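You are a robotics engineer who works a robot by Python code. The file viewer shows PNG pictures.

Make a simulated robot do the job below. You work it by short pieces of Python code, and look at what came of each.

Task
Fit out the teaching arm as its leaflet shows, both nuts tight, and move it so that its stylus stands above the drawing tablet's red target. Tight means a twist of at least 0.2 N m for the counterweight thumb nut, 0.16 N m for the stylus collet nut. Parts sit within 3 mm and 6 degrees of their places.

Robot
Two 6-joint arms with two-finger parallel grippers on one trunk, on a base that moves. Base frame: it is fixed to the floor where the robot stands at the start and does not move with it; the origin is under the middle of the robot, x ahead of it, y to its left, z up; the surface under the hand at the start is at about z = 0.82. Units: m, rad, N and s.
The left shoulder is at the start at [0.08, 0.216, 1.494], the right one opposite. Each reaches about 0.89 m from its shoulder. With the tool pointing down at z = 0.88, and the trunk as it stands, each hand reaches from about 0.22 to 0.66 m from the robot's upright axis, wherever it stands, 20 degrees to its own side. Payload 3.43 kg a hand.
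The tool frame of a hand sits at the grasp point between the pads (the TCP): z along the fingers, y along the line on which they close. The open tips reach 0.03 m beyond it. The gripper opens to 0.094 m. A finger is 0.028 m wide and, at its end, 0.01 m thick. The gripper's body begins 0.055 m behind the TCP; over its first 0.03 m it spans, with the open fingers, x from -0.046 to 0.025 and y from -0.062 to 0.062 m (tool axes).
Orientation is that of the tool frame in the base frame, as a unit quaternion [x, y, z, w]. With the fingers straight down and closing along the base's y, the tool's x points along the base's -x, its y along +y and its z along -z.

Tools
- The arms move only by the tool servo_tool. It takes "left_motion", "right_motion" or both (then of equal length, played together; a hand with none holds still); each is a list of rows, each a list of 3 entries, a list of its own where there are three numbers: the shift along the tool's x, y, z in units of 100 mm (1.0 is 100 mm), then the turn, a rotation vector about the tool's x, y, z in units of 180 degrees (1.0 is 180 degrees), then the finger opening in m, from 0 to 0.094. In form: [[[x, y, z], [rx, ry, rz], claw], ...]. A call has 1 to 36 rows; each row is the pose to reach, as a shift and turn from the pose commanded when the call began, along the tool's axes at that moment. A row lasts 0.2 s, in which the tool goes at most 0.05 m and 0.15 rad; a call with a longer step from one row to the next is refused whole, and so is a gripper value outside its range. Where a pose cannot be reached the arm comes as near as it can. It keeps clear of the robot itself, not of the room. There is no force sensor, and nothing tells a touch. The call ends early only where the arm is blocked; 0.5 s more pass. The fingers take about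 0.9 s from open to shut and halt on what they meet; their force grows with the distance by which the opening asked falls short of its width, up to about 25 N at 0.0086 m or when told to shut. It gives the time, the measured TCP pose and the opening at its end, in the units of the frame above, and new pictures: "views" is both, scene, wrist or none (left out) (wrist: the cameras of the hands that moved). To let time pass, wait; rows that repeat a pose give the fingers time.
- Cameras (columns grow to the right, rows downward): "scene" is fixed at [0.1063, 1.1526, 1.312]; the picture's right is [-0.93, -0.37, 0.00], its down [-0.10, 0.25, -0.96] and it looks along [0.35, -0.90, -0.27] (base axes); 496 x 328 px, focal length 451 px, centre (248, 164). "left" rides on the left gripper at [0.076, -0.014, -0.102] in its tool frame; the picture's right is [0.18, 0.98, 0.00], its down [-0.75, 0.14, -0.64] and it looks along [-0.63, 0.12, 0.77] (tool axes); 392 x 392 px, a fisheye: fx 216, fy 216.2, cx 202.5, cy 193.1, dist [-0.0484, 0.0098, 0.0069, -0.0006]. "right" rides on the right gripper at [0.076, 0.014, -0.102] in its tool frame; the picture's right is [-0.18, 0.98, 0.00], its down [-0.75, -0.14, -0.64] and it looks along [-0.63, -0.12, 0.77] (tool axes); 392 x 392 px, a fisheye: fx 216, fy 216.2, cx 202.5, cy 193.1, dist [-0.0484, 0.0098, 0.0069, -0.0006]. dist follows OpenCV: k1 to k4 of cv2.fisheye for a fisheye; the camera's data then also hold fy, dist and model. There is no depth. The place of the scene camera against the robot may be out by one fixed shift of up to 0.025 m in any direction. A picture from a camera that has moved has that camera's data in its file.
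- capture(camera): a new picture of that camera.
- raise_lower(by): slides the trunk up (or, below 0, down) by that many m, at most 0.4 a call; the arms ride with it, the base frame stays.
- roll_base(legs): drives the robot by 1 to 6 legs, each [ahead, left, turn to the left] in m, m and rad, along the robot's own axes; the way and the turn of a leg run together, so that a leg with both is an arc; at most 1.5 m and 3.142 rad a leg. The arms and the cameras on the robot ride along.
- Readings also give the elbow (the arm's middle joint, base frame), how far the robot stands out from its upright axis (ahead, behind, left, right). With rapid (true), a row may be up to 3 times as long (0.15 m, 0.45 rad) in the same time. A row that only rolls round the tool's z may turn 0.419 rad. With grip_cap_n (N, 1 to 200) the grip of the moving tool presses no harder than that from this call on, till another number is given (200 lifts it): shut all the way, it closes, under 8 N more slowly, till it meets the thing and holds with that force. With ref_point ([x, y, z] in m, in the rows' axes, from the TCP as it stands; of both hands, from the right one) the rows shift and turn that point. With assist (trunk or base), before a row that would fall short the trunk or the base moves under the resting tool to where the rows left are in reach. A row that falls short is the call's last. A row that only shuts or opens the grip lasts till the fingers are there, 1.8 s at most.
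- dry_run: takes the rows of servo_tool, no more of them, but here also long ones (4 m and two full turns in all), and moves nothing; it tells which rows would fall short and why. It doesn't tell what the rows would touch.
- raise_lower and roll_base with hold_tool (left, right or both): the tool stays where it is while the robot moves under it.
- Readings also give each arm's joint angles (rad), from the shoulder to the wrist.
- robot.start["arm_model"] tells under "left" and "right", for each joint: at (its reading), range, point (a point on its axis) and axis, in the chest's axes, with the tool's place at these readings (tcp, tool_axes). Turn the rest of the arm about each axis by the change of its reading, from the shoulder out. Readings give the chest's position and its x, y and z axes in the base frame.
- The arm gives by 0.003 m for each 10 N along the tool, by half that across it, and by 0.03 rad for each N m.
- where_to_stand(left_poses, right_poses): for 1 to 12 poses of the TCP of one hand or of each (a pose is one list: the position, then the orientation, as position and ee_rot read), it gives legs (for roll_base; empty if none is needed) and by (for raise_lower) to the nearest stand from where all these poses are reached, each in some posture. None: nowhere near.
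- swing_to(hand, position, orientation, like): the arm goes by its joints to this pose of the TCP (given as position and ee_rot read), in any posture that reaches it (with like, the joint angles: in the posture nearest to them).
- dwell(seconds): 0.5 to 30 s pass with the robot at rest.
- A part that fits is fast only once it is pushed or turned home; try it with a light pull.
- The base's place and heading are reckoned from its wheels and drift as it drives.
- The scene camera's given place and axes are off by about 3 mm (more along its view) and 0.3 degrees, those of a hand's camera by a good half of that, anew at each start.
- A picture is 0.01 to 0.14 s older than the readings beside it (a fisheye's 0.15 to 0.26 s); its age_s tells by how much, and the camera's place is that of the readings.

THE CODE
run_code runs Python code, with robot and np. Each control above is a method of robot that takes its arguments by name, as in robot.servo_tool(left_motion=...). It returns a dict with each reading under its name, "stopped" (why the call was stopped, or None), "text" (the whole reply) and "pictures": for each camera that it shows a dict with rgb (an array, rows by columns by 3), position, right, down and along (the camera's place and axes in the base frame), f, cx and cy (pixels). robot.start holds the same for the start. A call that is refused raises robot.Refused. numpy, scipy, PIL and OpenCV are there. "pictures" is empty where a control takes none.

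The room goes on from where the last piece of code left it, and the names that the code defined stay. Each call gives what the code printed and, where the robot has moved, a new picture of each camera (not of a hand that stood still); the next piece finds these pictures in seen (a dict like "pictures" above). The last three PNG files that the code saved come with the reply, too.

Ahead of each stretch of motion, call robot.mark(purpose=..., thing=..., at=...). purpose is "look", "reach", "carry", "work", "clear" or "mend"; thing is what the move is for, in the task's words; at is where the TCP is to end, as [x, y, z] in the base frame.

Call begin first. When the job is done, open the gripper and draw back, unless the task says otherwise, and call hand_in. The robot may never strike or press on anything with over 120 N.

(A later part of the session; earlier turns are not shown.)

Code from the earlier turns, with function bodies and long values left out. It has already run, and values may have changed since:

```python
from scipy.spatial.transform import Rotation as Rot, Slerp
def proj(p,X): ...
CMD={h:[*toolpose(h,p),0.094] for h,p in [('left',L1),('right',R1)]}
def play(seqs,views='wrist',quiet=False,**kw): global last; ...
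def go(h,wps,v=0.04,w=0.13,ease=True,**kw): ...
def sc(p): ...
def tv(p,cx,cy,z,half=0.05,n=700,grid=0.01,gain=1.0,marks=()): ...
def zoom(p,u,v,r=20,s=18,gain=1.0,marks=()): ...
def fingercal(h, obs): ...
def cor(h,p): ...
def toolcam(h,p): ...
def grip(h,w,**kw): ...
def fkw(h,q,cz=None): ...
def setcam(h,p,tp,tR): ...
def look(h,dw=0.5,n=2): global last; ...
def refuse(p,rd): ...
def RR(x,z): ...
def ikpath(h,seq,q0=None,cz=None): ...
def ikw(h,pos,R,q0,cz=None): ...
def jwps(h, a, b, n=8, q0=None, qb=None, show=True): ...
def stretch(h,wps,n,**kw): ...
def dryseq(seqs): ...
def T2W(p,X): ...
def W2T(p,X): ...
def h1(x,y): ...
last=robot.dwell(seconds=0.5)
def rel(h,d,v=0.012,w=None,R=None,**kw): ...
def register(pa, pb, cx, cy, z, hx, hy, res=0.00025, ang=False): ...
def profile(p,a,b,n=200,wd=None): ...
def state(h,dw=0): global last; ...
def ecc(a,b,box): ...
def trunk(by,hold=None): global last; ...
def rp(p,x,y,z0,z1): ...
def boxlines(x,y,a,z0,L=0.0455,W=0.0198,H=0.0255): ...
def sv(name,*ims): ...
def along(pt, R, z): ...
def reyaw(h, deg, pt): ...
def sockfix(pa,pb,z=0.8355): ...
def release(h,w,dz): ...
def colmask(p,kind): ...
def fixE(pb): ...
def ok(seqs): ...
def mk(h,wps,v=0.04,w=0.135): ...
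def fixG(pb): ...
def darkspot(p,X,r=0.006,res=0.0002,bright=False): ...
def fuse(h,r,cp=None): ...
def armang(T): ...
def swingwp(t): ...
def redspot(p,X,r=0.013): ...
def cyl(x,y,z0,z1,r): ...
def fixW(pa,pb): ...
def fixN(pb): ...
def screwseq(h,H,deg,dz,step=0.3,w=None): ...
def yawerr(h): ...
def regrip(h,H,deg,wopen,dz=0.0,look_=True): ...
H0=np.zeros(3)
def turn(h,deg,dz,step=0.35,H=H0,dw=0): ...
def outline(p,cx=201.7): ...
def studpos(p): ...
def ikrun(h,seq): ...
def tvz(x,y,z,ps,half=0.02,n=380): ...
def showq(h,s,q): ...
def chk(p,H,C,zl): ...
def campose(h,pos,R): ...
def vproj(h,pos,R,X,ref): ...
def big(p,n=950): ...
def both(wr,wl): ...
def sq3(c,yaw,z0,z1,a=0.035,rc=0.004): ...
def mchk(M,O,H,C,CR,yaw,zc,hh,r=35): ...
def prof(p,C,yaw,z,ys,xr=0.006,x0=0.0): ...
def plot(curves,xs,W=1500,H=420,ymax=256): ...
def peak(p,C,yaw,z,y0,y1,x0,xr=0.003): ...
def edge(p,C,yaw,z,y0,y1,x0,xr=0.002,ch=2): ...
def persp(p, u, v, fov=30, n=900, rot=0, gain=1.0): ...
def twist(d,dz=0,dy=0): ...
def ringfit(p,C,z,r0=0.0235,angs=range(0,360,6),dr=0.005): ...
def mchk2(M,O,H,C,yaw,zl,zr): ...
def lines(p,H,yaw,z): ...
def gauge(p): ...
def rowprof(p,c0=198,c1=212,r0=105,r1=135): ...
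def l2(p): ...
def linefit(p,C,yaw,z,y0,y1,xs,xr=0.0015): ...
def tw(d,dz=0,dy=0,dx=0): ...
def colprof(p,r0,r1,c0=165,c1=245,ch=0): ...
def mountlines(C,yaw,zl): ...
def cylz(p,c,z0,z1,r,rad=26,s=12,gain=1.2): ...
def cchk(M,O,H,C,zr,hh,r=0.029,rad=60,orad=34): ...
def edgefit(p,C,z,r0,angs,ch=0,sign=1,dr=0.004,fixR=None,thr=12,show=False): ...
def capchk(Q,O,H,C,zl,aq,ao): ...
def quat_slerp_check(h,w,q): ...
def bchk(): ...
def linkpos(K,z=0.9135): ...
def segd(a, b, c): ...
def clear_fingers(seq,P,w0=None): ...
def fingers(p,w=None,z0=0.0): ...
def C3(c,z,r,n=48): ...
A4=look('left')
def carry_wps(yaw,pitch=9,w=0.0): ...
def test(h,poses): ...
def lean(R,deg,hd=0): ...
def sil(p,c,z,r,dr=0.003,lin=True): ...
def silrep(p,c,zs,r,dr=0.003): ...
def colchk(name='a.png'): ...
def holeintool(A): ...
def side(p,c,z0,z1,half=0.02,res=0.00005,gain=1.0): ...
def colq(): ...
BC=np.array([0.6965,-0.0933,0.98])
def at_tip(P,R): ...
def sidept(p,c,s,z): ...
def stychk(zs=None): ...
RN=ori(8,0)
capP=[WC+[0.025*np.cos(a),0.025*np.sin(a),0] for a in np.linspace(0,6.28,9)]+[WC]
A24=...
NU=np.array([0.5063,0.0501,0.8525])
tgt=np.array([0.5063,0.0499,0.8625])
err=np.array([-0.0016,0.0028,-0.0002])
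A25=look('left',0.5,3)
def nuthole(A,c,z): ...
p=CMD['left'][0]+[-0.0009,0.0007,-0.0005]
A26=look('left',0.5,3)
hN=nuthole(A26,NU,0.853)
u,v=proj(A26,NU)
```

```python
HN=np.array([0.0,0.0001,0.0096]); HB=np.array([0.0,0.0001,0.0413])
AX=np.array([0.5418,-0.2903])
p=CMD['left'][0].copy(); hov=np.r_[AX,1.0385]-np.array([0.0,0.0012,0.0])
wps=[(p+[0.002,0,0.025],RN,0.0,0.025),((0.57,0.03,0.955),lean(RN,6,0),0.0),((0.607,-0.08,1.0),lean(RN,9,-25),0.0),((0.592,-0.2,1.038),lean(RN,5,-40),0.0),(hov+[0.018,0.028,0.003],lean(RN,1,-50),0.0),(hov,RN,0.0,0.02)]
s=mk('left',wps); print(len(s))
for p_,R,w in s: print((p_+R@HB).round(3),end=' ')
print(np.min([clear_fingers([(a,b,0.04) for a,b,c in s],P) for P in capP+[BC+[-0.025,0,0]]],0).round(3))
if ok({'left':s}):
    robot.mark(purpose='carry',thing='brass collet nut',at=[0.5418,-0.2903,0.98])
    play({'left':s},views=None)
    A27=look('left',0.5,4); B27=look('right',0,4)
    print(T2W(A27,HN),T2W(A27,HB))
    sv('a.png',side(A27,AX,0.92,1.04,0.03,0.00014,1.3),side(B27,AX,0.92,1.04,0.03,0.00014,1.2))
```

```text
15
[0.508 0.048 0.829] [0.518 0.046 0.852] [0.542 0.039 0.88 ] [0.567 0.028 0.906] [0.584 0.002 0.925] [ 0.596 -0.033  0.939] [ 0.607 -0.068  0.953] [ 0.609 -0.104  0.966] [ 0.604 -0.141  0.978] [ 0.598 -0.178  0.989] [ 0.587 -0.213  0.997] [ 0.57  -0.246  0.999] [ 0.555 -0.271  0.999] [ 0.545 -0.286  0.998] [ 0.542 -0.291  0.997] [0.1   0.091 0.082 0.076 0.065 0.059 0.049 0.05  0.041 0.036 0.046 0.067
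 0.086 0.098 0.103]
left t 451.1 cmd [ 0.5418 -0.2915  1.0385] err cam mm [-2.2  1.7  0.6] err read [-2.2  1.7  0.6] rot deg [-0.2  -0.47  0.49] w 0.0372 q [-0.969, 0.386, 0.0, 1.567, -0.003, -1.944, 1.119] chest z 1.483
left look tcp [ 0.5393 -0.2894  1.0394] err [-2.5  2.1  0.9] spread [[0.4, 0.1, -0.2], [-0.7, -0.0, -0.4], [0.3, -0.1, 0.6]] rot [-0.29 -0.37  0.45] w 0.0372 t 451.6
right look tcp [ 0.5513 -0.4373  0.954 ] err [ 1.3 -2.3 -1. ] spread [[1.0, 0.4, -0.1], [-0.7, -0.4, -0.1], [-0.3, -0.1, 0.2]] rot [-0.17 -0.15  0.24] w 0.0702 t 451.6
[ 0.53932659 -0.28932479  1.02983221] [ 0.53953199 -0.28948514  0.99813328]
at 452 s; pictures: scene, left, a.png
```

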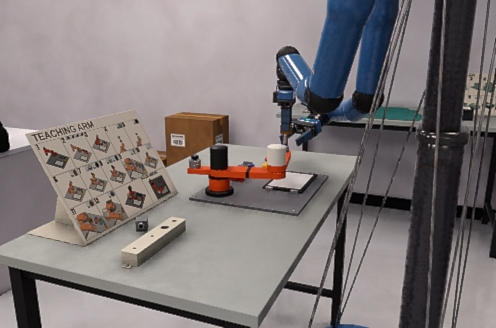

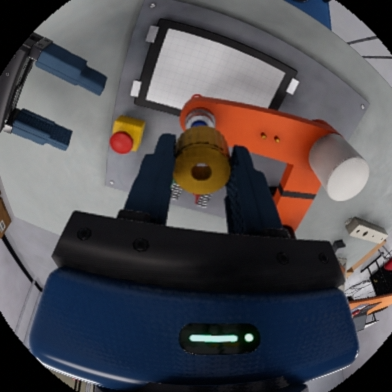

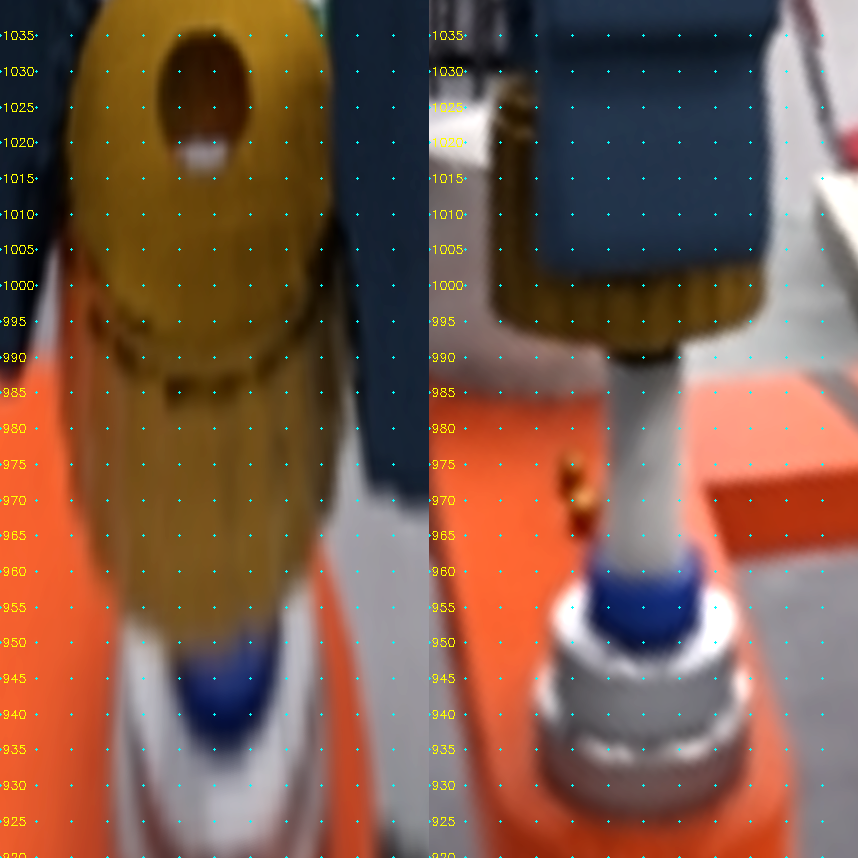

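```python
RN2=Rot.from_rotvec(np.radians([0.2,0.28,0])).as_matrix()@RN
p=CMD['left'][0]+[0.0027,-0.0026,0]
go('left',[(p+[0,0,-0.006],RN2,0.0,0.006),(p+[0,0,-0.029],RN2,0.0,0.012)],views=None,quiet=True)
def nutchk():
    A=look('left',0.5,3); B=look('right',0,3); t=T2W(A,HN); b=T2W(A,HB); print('top',t.round(4),'bot',b.round(4))
    u,v=proj(A,t)
    sv('a.png',side(A,AX,0.90,1.02,0.03,0.00014,1.3),side(B,AX,0.90,1.02,0.03,0.00014,1.3),tv(A,t[0],t[1],t[2],0.015,857,0.005,1.5))
    return A,B
A28,B28=nutchk()
silrep(B28,AX,(0.938,0.94,0.943),0.0148); silrep(B28,AX,(0.969,0.971),0.0192)
silrep(A28,AX,(0.915,0.92,0.925),0.0148); print(edgefit(A28,T2W(A28,HN),T2W(A28,HN)[2],0.0062,range(0,360,10),0,0,0.002))
```

```text
left look tcp [ 0.5445 -0.2926  1.0094] err [-0.   1.5 -0.1] spread [[0.2, 0.3, -0.7], [-0.5, -0.2, 0.3], [0.2, -0.1, 0.4]] rot [-0.08 -0.47  0.49] w 0.0372 t 453.6
right look tcp [ 0.5513 -0.4374  0.9539] err [ 1.3 -2.4 -1.1] spread [[1.0, 0.4, -0.1], [-0.7, -0.3, -0.0], [-0.3, -0.0, 0.1]] rot [-0.17 -0.15  0.24] w 0.0702 t 453.6
top [ 0.5445 -0.2925  0.9998] bot [ 0.5446 -0.2924  0.9681]
  z 0.938 off -1.37 r 13.92 q 34
  z 0.940 off 0.99 r 13.09 q 31
  z 0.943 off 0.11 r 12.58 q 92
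  e [ 0.999 -0.034]
  z 0.969 off 2.41 r 19.42 q 29
  z 0.971 off 2.44 r 19.45 q 25
  e [ 0.999 -0.034]
  z 0.915 off -0.35 r 12.01 q 25
  z 0.920 off 0.19 r 13.02 q 28
  z 0.925 off 1.26 r 13.55 q 31
  e [ 0.356 -0.934]
(array([ 0.5448, -0.2925]), np.float64(0.0064), 30, 0.08)
at 454 s; pictures: scene, left, a.png
```

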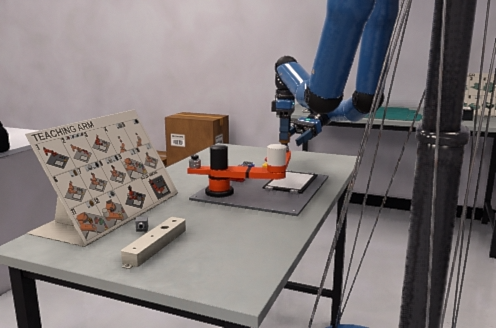

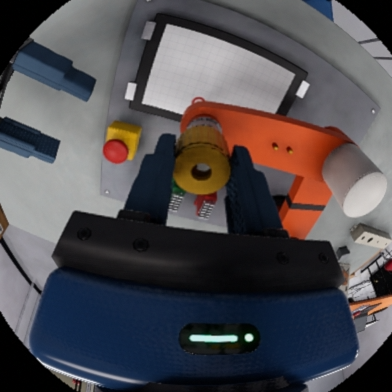

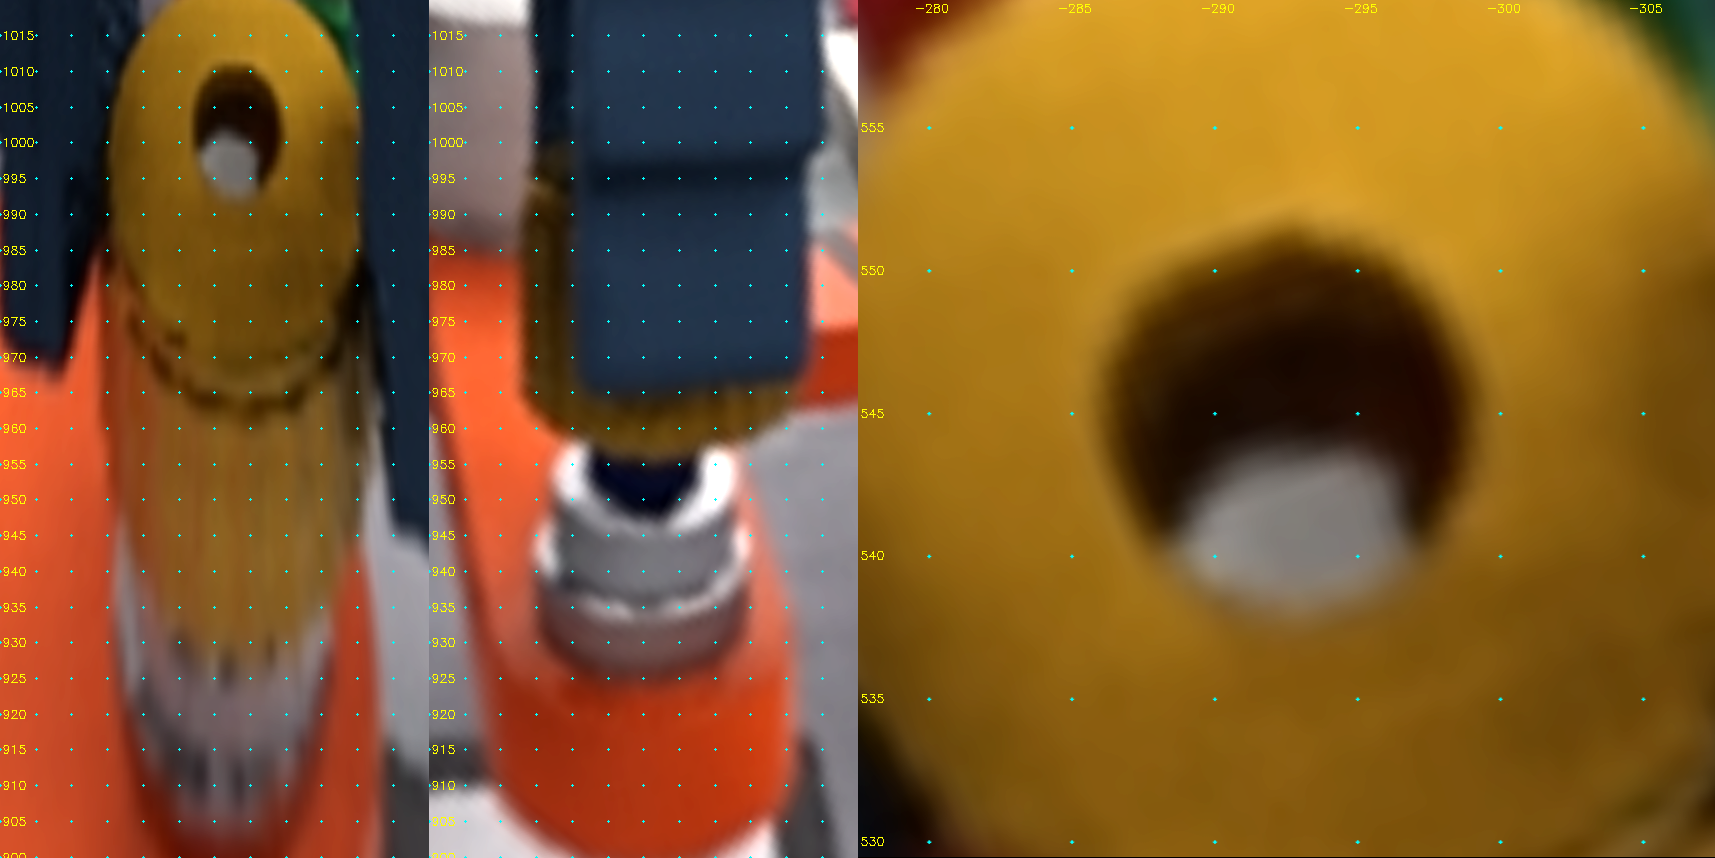

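```python
rel('left',[-0.0019,0.0007,-0.0022],v=0.003)
A29,B29=nutchk()
silrep(B29,AX,(0.943,),0.0125,0.0015); silrep(B29,AX,(0.967,0.969),0.0192)
```

```text
left look tcp [ 0.5416 -0.2925  1.0093] err [-1.   0.9  2. ] spread [[0.3, 0.5, -0.1], [-0.1, -0.2, 0.0], [-0.2, -0.4, 0.1]] rot [-0.08 -0.49  0.5 ] w 0.0372 t 454.9
right look tcp [ 0.5512 -0.4373  0.954 ] err [ 1.2 -2.3 -1. ] spread [[1.1, 0.4, -0.1], [-0.7, -0.4, -0.1], [-0.4, -0.1, 0.2]] rot [-0.17 -0.15  0.24] w 0.0702 t 454.9
top [ 0.5416 -0.2924  0.9997] bot [ 0.5418 -0.2923  0.968 ]
  z 0.943 off 0.07 r 12.56 q 93
  e [ 0.999 -0.034]
  z 0.967 off 0.44 r 19.49 q 23
  z 0.969 off 0.77 r 19.77 q 34
  e [ 0.999 -0.034]
at 455 s; pictures: scene, a.png
```

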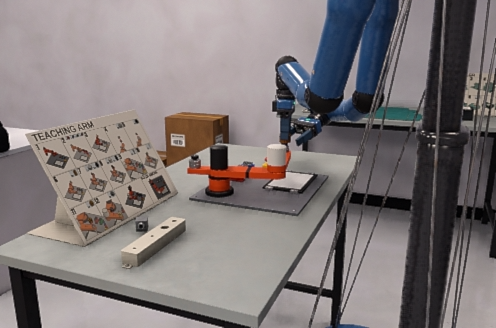

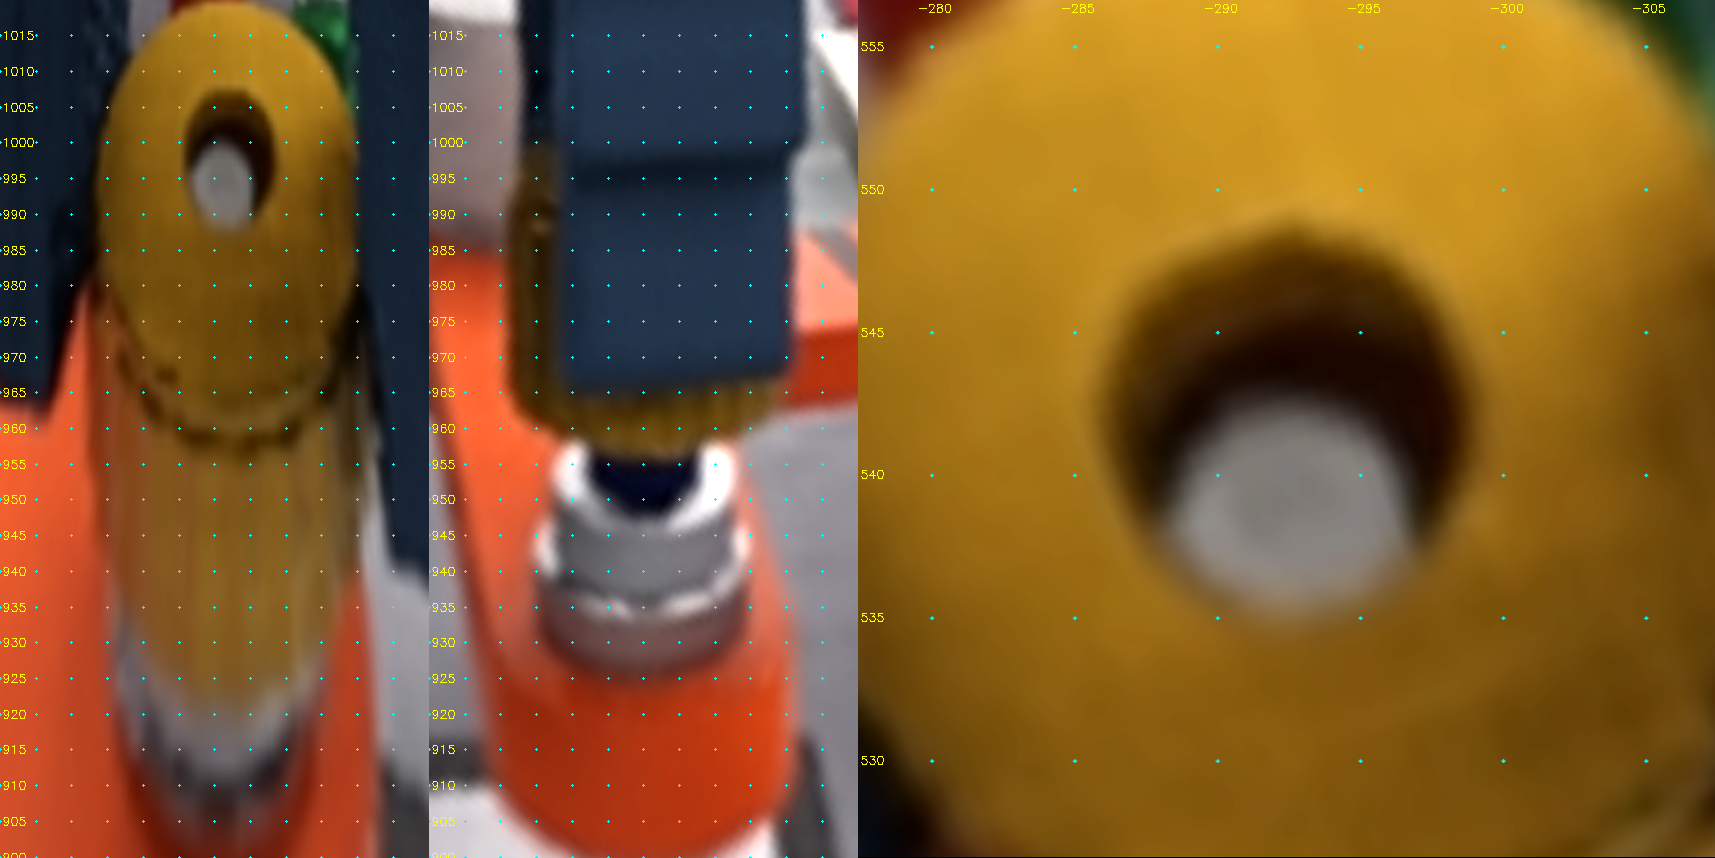

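```python
p=CMD['left'][0].copy()
play({'left':[(p+[0,0.0008,0],RN2,0.0),(p+[0,0.0014,0],RN2,0.0),(p+[0,0.0014,-0.001],RN2,0.0),(p+[0,0.0014,-0.003],RN2,0.0)]},views=None,quiet=True)
A30,B30=nutchk()
```

```text
left look tcp [ 0.5415 -0.2906  1.005 ] err [-1.1  1.4  0.7] spread [[0.5, -0.8, 0.3], [-0.3, 0.0, -0.3], [-0.2, 0.8, -0.0]] rot [-0.02 -0.45  0.5 ] w 0.0372 t 456.6
right look tcp [ 0.5512 -0.4373  0.9539] err [ 1.2 -2.3 -1.1] spread [[1.1, 0.4, -0.1], [-0.7, -0.4, -0.1], [-0.4, -0.1, 0.2]] rot [-0.17 -0.15  0.24] w 0.0702 t 456.6
top [ 0.5416 -0.2905  0.9954] bot [ 0.5417 -0.2904  0.9637]
at 457 s; pictures: scene, left, a.png
```

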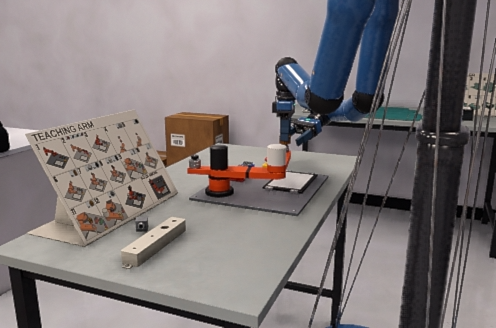

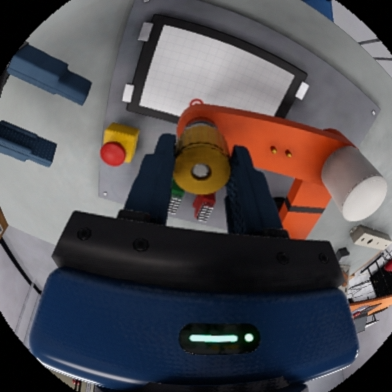

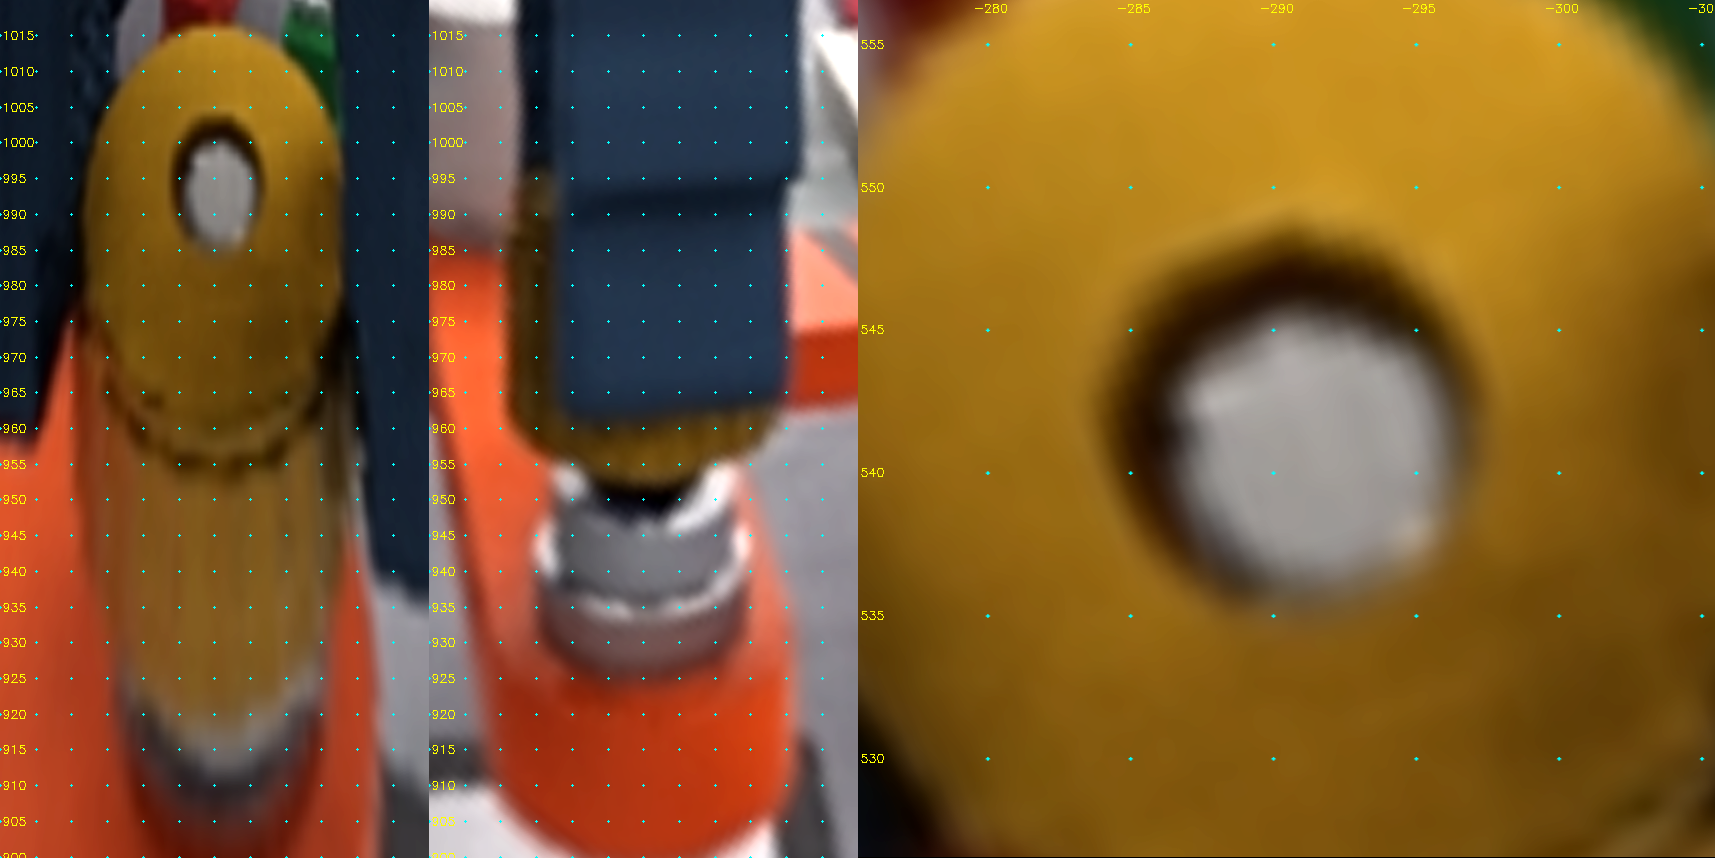

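```python
rel('left',[0,-0.0005,-0.0175],v=0.008)
A31,B31=nutchk()
```

```text
left look tcp [ 0.5421 -0.291   0.9873] err [-0.5  1.5  0.5] spread [[1.8, 0.4, -1.5], [-1.2, -0.8, 0.1], [-0.6, 0.4, 1.3]] rot [-0.08 -0.48  0.42] w 0.0372 t 458.2
right look tcp [ 0.5513 -0.4373  0.954 ] err [ 1.3 -2.3 -1. ] spread [[1.0, 0.4, -0.1], [-0.7, -0.4, -0.1], [-0.3, -0.1, 0.2]] rot [-0.17 -0.15  0.24] w 0.0702 t 458.2
top [ 0.5421 -0.2909  0.9777] bot [ 0.5422 -0.2908  0.946 ]
at 458 s; pictures: scene, left, a.png
```

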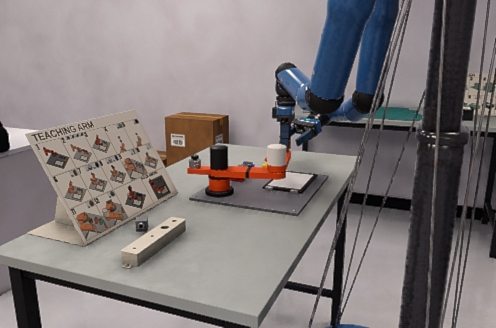

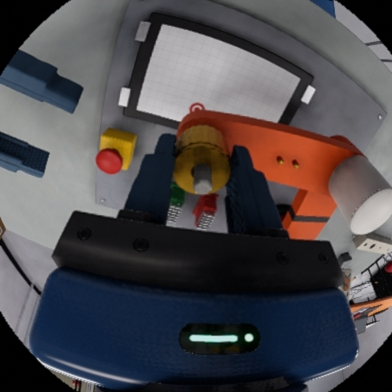

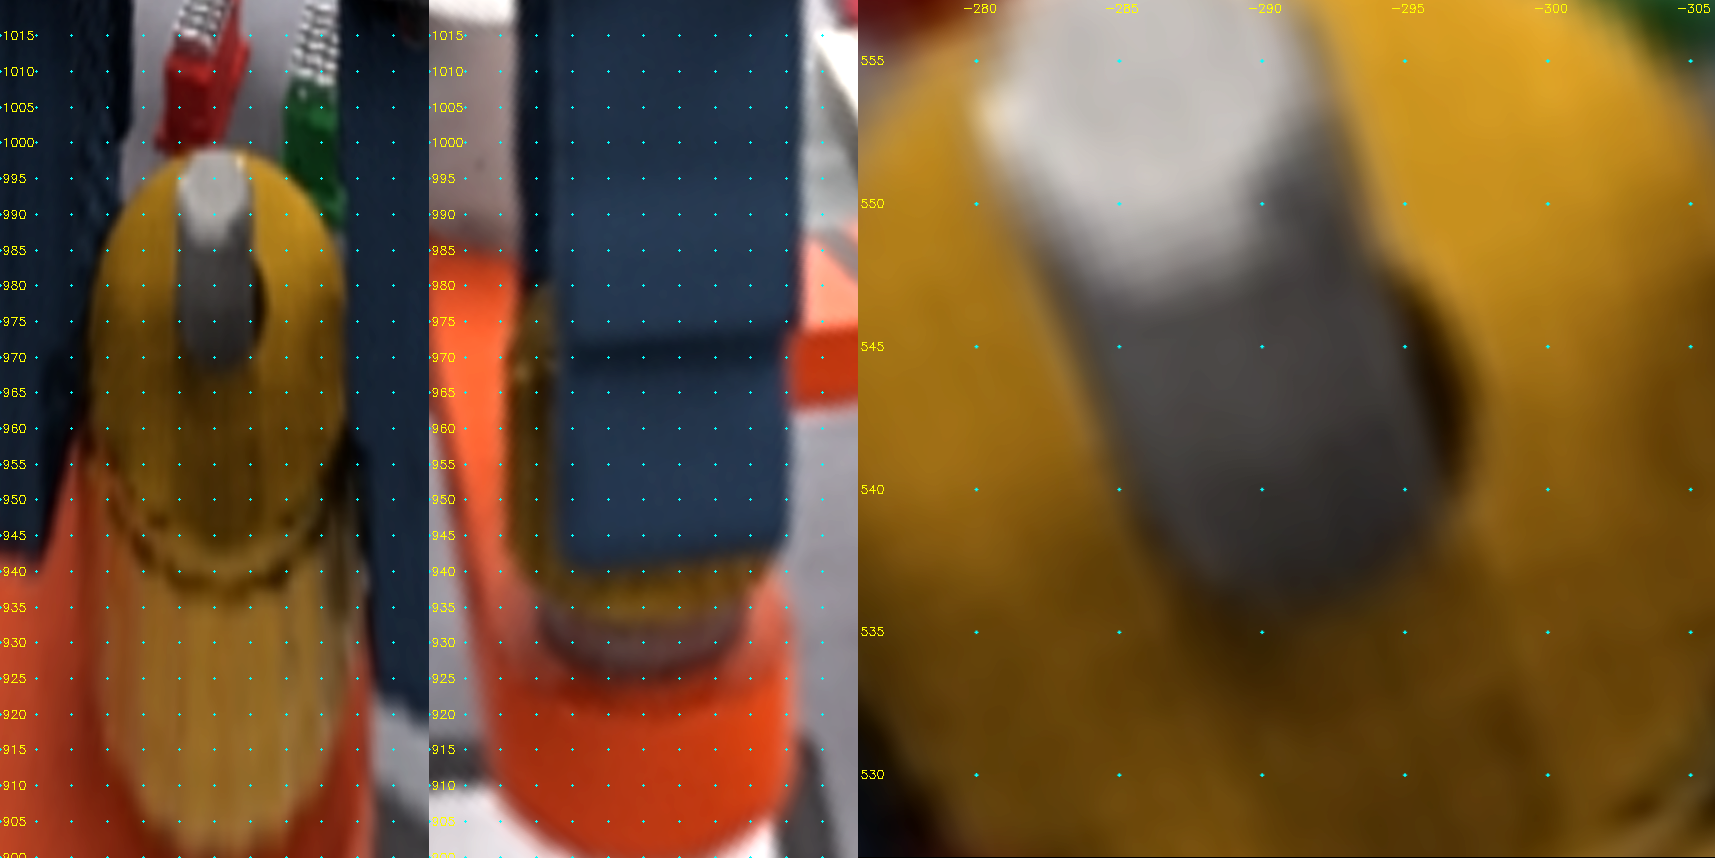

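```python
p=CMD['left'][0].copy(); d=np.array([-0.0003,0.0006,0])
play({'left':[(p+d+[0,0,-0.001],RN2,0.0),(p+d+[0,0,-0.003],RN2,0.0),(p+d+[0,0,-0.005],RN2,0.0),(p+d+[0,0,-0.006],RN2,0.0)]},views=None,quiet=True)
A32,B32=nutchk()
```

```text
left look tcp [ 0.5409 -0.2903  0.9824] err [-1.4  1.6  1.6] spread [[0.4, -0.2, 1.0], [-0.1, -0.6, -0.3], [-0.2, 0.7, -0.6]] rot [-0.21 -0.4   0.48] w 0.0372 t 459.8
right look tcp [ 0.5512 -0.4373  0.954 ] err [ 1.2 -2.3 -1. ] spread [[1.0, 0.5, -0.1], [-0.6, -0.4, -0.1], [-0.4, -0.0, 0.2]] rot [-0.18 -0.16  0.25] w 0.0702 t 459.8
top [ 0.5409 -0.2902  0.9728] bot [ 0.541  -0.2903  0.9411]
at 460 s; pictures: scene, left, a.png
```

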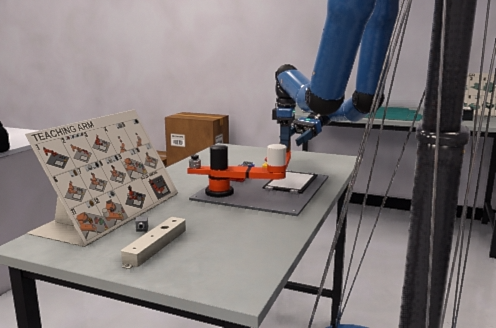

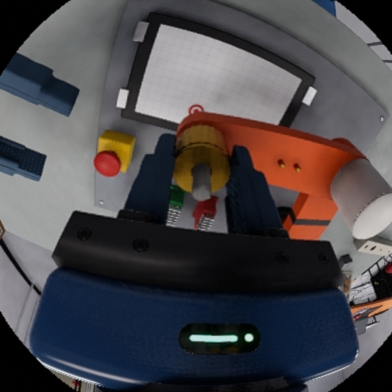

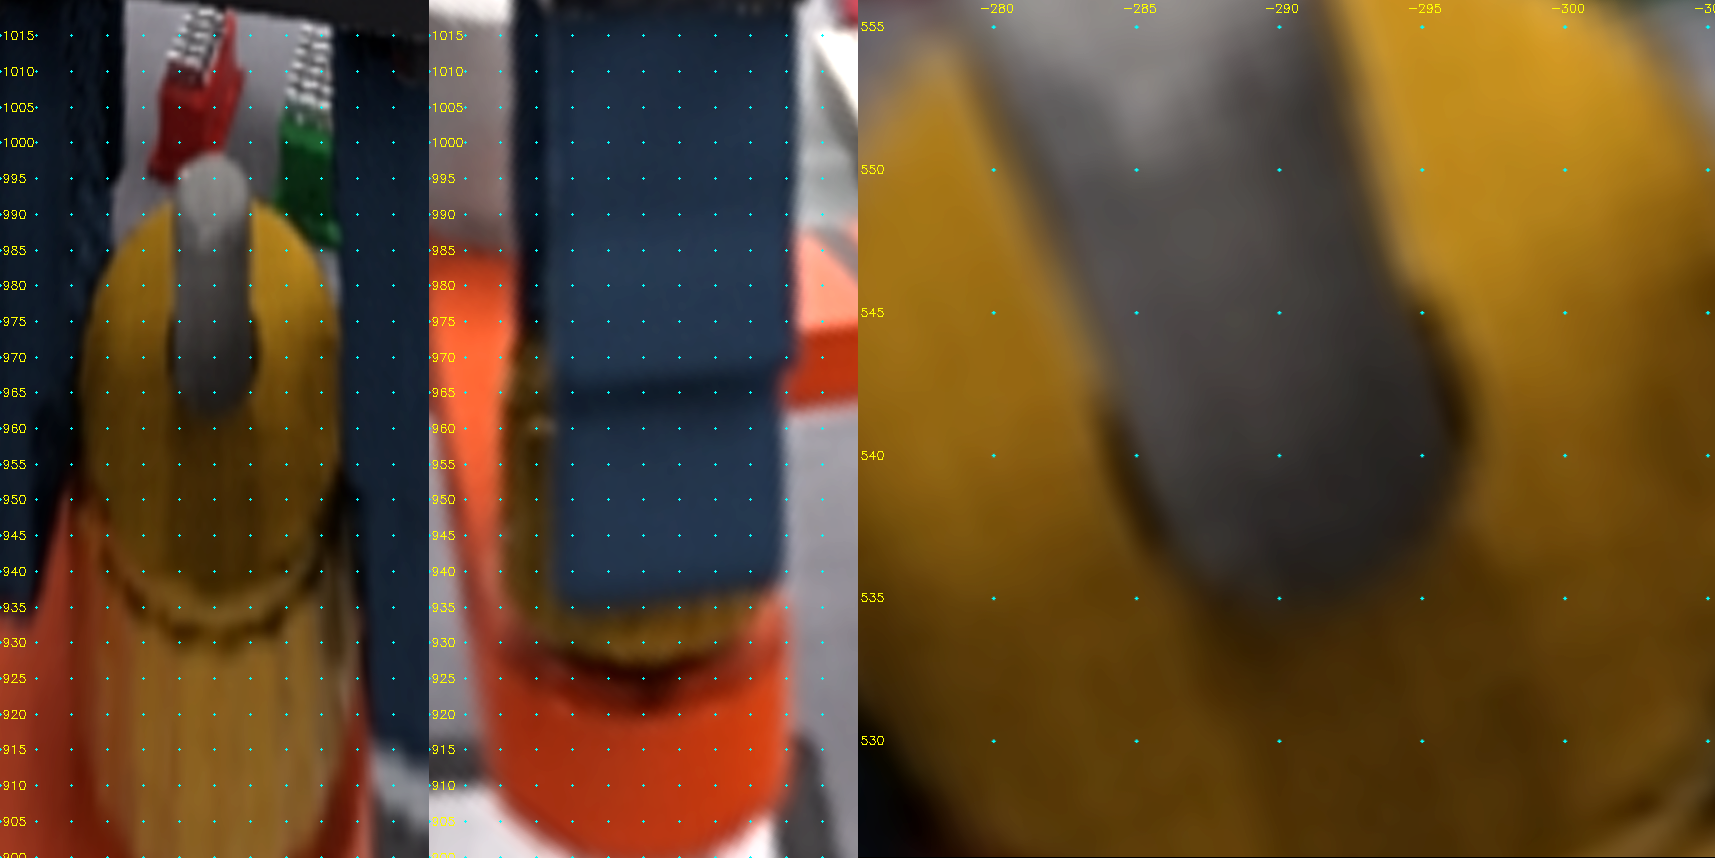

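```python
robot.mark(purpose='work',thing='brass collet nut',at=[0.5412,-0.2903,0.977])
NLOG=[]
def nturn(deg,dz,step=0.35):
    A=turn('left',deg,dz,step,H0,0.5); t=T2W(A,HN); b=T2W(A,HB); print('   nut top',t.round(4),'bot',b[2].round(4)); NLOG.append((deg,t,A['w'],yawerr('left'))); return A
sq=screwseq('left',H0,-222,-0.0015,0.35); print(len(sq),ok({'left':sq}))
A33=nturn(-222,-0.0015); B33=look('right',0,3)
sv('a.png',side(B32,AX,0.90,1.0,0.03,0.00012,1.3),side(B33,AX,0.90,1.0,0.03,0.00012,1.3))
```

```text
12 left hand would fall short: row 10, 11, 12 (row 10: joint 6 at its end (1 is at the shoulder); short by 0.003 m and 1.065 rad; another posture of the arm reaches the last pose; with assist the robot looks for a place from which the rows are in reach)
12 False
left look tcp [ 0.5414 -0.2905  0.9818] err [-0.9  1.4  2.5] spread [[-0.7, 0.1, -1.0], [-0.3, -0.2, -0.4], [1.0, 0.1, 1.4]] rot [-0.07 -0.2   0.03] w 0.0372 t 463.1
   q [-0.963, 0.361, 0.0, 1.419, 0.0, -1.772, -2.766] yaw lag 0.04
   nut top [ 0.5414 -0.2906  0.9722] bot 0.9405
right look tcp [ 0.5512 -0.4374  0.954 ] err [ 1.2 -2.4 -1. ] spread [[1.0, 0.4, -0.1], [-0.6, -0.3, -0.1], [-0.4, -0.1, 0.2]] rot [-0.17 -0.16  0.24] w 0.0702 t 463.1
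at 463 s; pictures: scene, left, a.png
```

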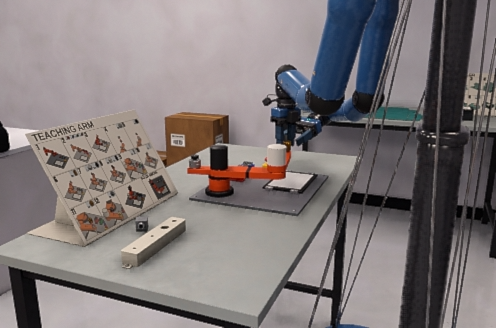

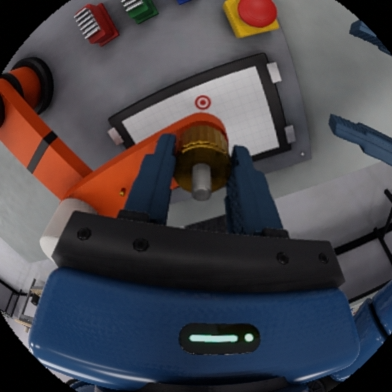

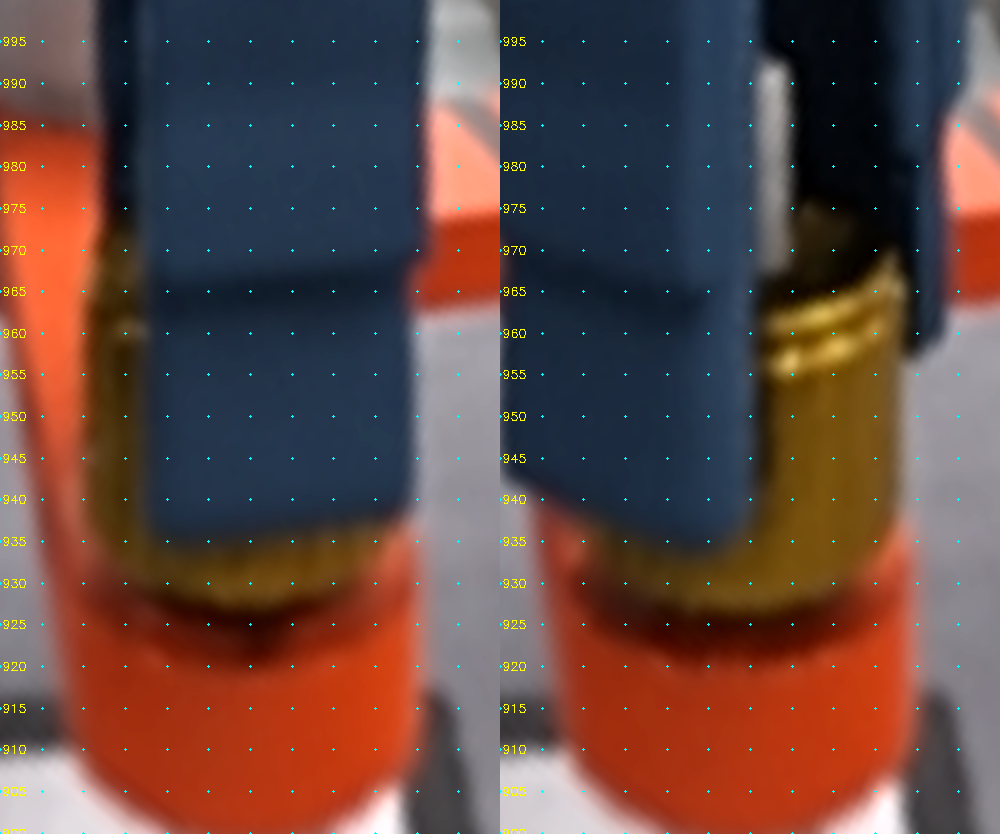

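```python
def nstroke(back=320,fwd=320,dzb=0.0005,dz=-0.0014,lookback=False):
    A=regrip('left',H0,back,0.05,dzb,lookback)
    grip('left',0.0); q=last['left_joint angles']; y0=yawerr('left'); print('   gripped q7',q[6],'yaw',round(y0,2))
    return nturn(-fwd,dz)
A34=nstroke(320,320,0.0018,-0.0014); B34=look('right',0,3)
sv('a.png',side(B33,AX,0.90,1.0,0.03,0.00012,1.3),side(B34,AX,0.90,1.0,0.03,0.00012,1.3))
```

```text
left width 0.0382 t 468.8
   gripped q7 2.82 yaw 0.14
left look tcp [ 0.5415 -0.2898  0.9812] err [-0.8  2.1  1.5] spread [[0.1, 0.4, -0.5], [-0.6, -0.5, -0.3], [0.5, 0.1, 0.8]] rot [-0.04 -0.05  0.21] w 0.0378 t 473.1
   q [-0.962, 0.361, 0.0, 1.417, 0.002, -1.772, -2.765] yaw lag 0.22
   nut top [ 0.5415 -0.29    0.9716] bot 0.9399
right look tcp [ 0.5511 -0.4373  0.954 ] err [ 1.1 -2.3 -1. ] spread [[1.0, 0.5, -0.0], [-0.5, -0.4, -0.2], [-0.4, -0.0, 0.2]] rot [-0.18 -0.16  0.24] w 0.0702 t 473.1
at 473 s; pictures: scene, a.png
```

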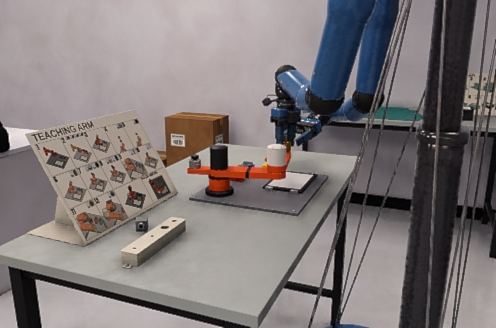

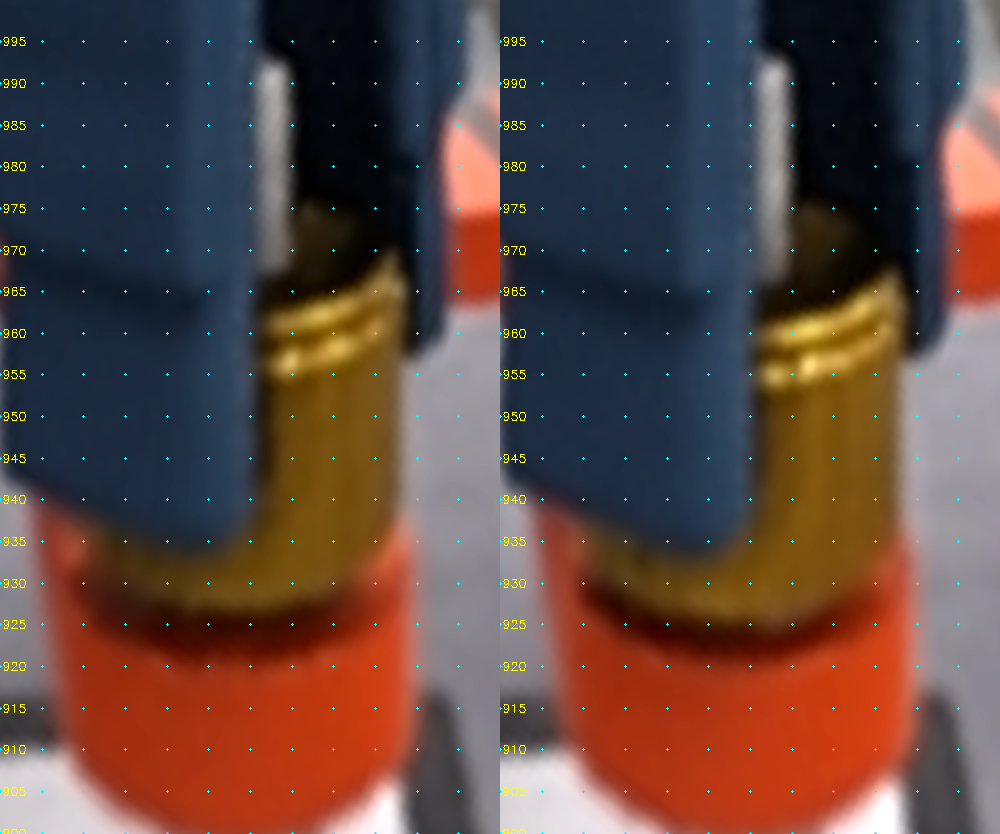

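```python
def nstroke2(dzb=0.0,dz=-0.0013,parts=2,lim=0.6):
    regrip('left',H0,320,0.05,dzb,False)
    grip('left',0.0); print('   gripped q7',last['left_joint angles'][6],'yaw',round(yawerr('left'),2))
    for i in range(parts):
        play({'left':screwseq('left',H0,-320/parts,dz/parts,0.35)},views=None,quiet=True)
        y=yawerr('left'); tp,_,_=fuse('left',last); print('   part',i,'yaw lag',round(y,2),'w',last['left_width'],'at',tp.round(4),'q7',last['left_joint angles'][6])
        if y>lim: break
    A=look('left',0.5,3); B=look('right',0,3); print('yaw lag',round(yawerr('left'),2)); return A,B
A35,B35=nstroke2()
sv('a.png',side(B34,AX,0.90,1.0,0.03,0.00012,1.3),side(B35,AX,0.90,1.0,0.03,0.00012,1.3))
```

```text
left width 0.0375 t 478.8
   gripped q7 2.824 yaw 0.43
   part 0 yaw lag 0.2 w 0.0375 at [ 0.5416 -0.2893  0.9805] q7 0.028
   part 1 yaw lag 0.09 w 0.0375 at [ 0.5424 -0.2898  0.98  ] q7 -2.768
left look tcp [ 0.5433 -0.29    0.9803] err [1.  1.9 1.9] spread [[-0.2, 0.4, 0.4], [-1.2, -0.7, -0.1], [1.4, 0.4, -0.4]] rot [-0.07 -0.02  0.02] w 0.0375 t 483.6
right look tcp [ 0.5512 -0.4374  0.954 ] err [ 1.2 -2.4 -1. ] spread [[1.0, 0.3, -0.1], [-0.6, -0.2, -0.1], [-0.4, -0.1, 0.2]] rot [-0.17 -0.16  0.24] w 0.0702 t 483.6
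yaw lag 0.02
at 484 s; pictures: scene, a.png
```

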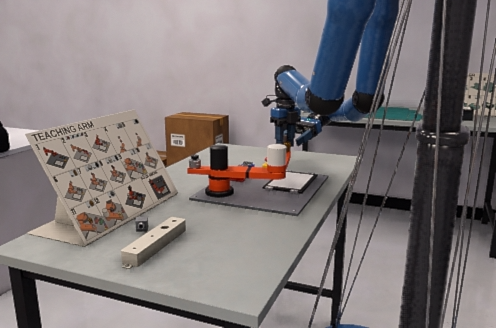

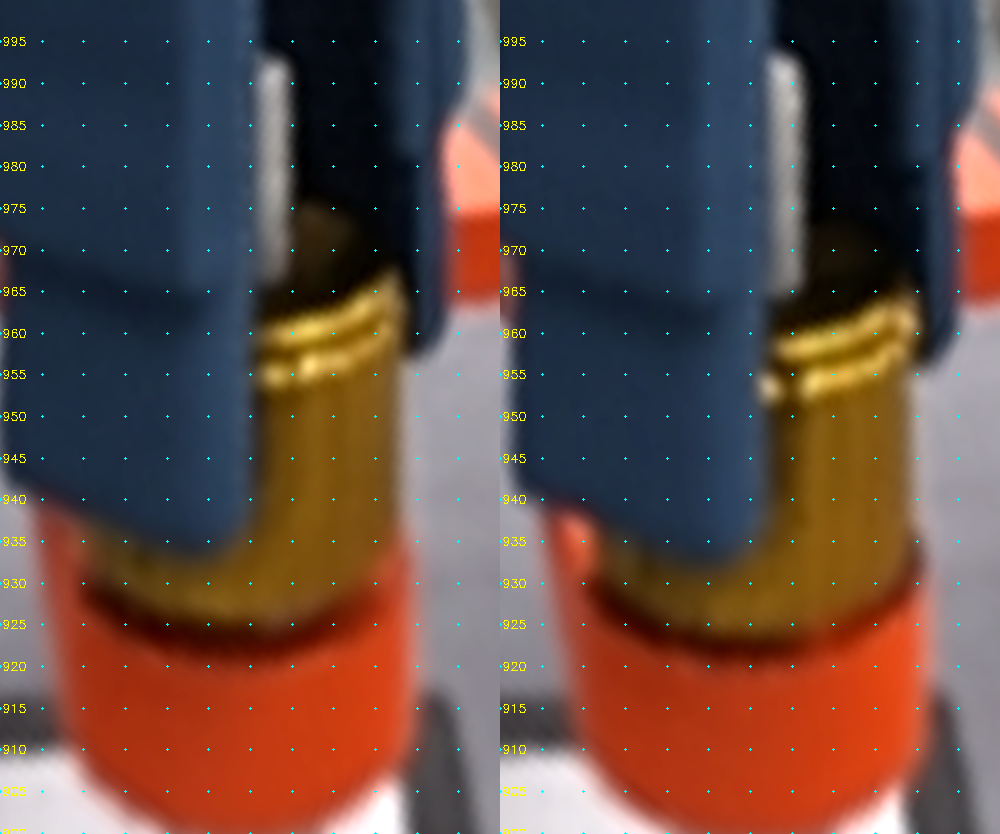

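```python
A36,B36=nstroke2(0.0003,-0.0014,4,0.7)
sv('a.png',side(B35,AX,0.90,1.0,0.03,0.00012,1.3),side(B36,AX,0.90,1.0,0.03,0.00012,1.3))
```

```text
left width 0.0378 t 489.1
   gripped q7 2.82 yaw 0.21
   part 0 yaw lag 0.36 w 0.0378 at [ 0.5423 -0.2899  0.9793] q7 1.426
   part 1 yaw lag -0.01 w 0.0378 at [ 0.5423 -0.2899  0.9785] q7 0.024
   part 2 yaw lag 0.71 w 0.0381 at [ 0.5423 -0.2899  0.979 ] q7 -1.36
left look tcp [ 0.5422 -0.2893  0.9791] err [-0.1  2.6  1.4] spread [[0.1, -0.7, 0.0], [-0.9, -0.7, -0.2], [0.9, 1.4, 0.2]] rot [ 0.25 -0.05  0.68] w 0.038 t 493.7
right look tcp [ 0.5513 -0.4373  0.954 ] err [ 1.3 -2.3 -1. ] spread [[1.1, 0.4, -0.1], [-0.7, -0.4, -0.1], [-0.4, 0.0, 0.2]] rot [-0.18 -0.15  0.24] w 0.0702 t 493.7
yaw lag 0.64
at 494 s; pictures: scene, left, a.png
```

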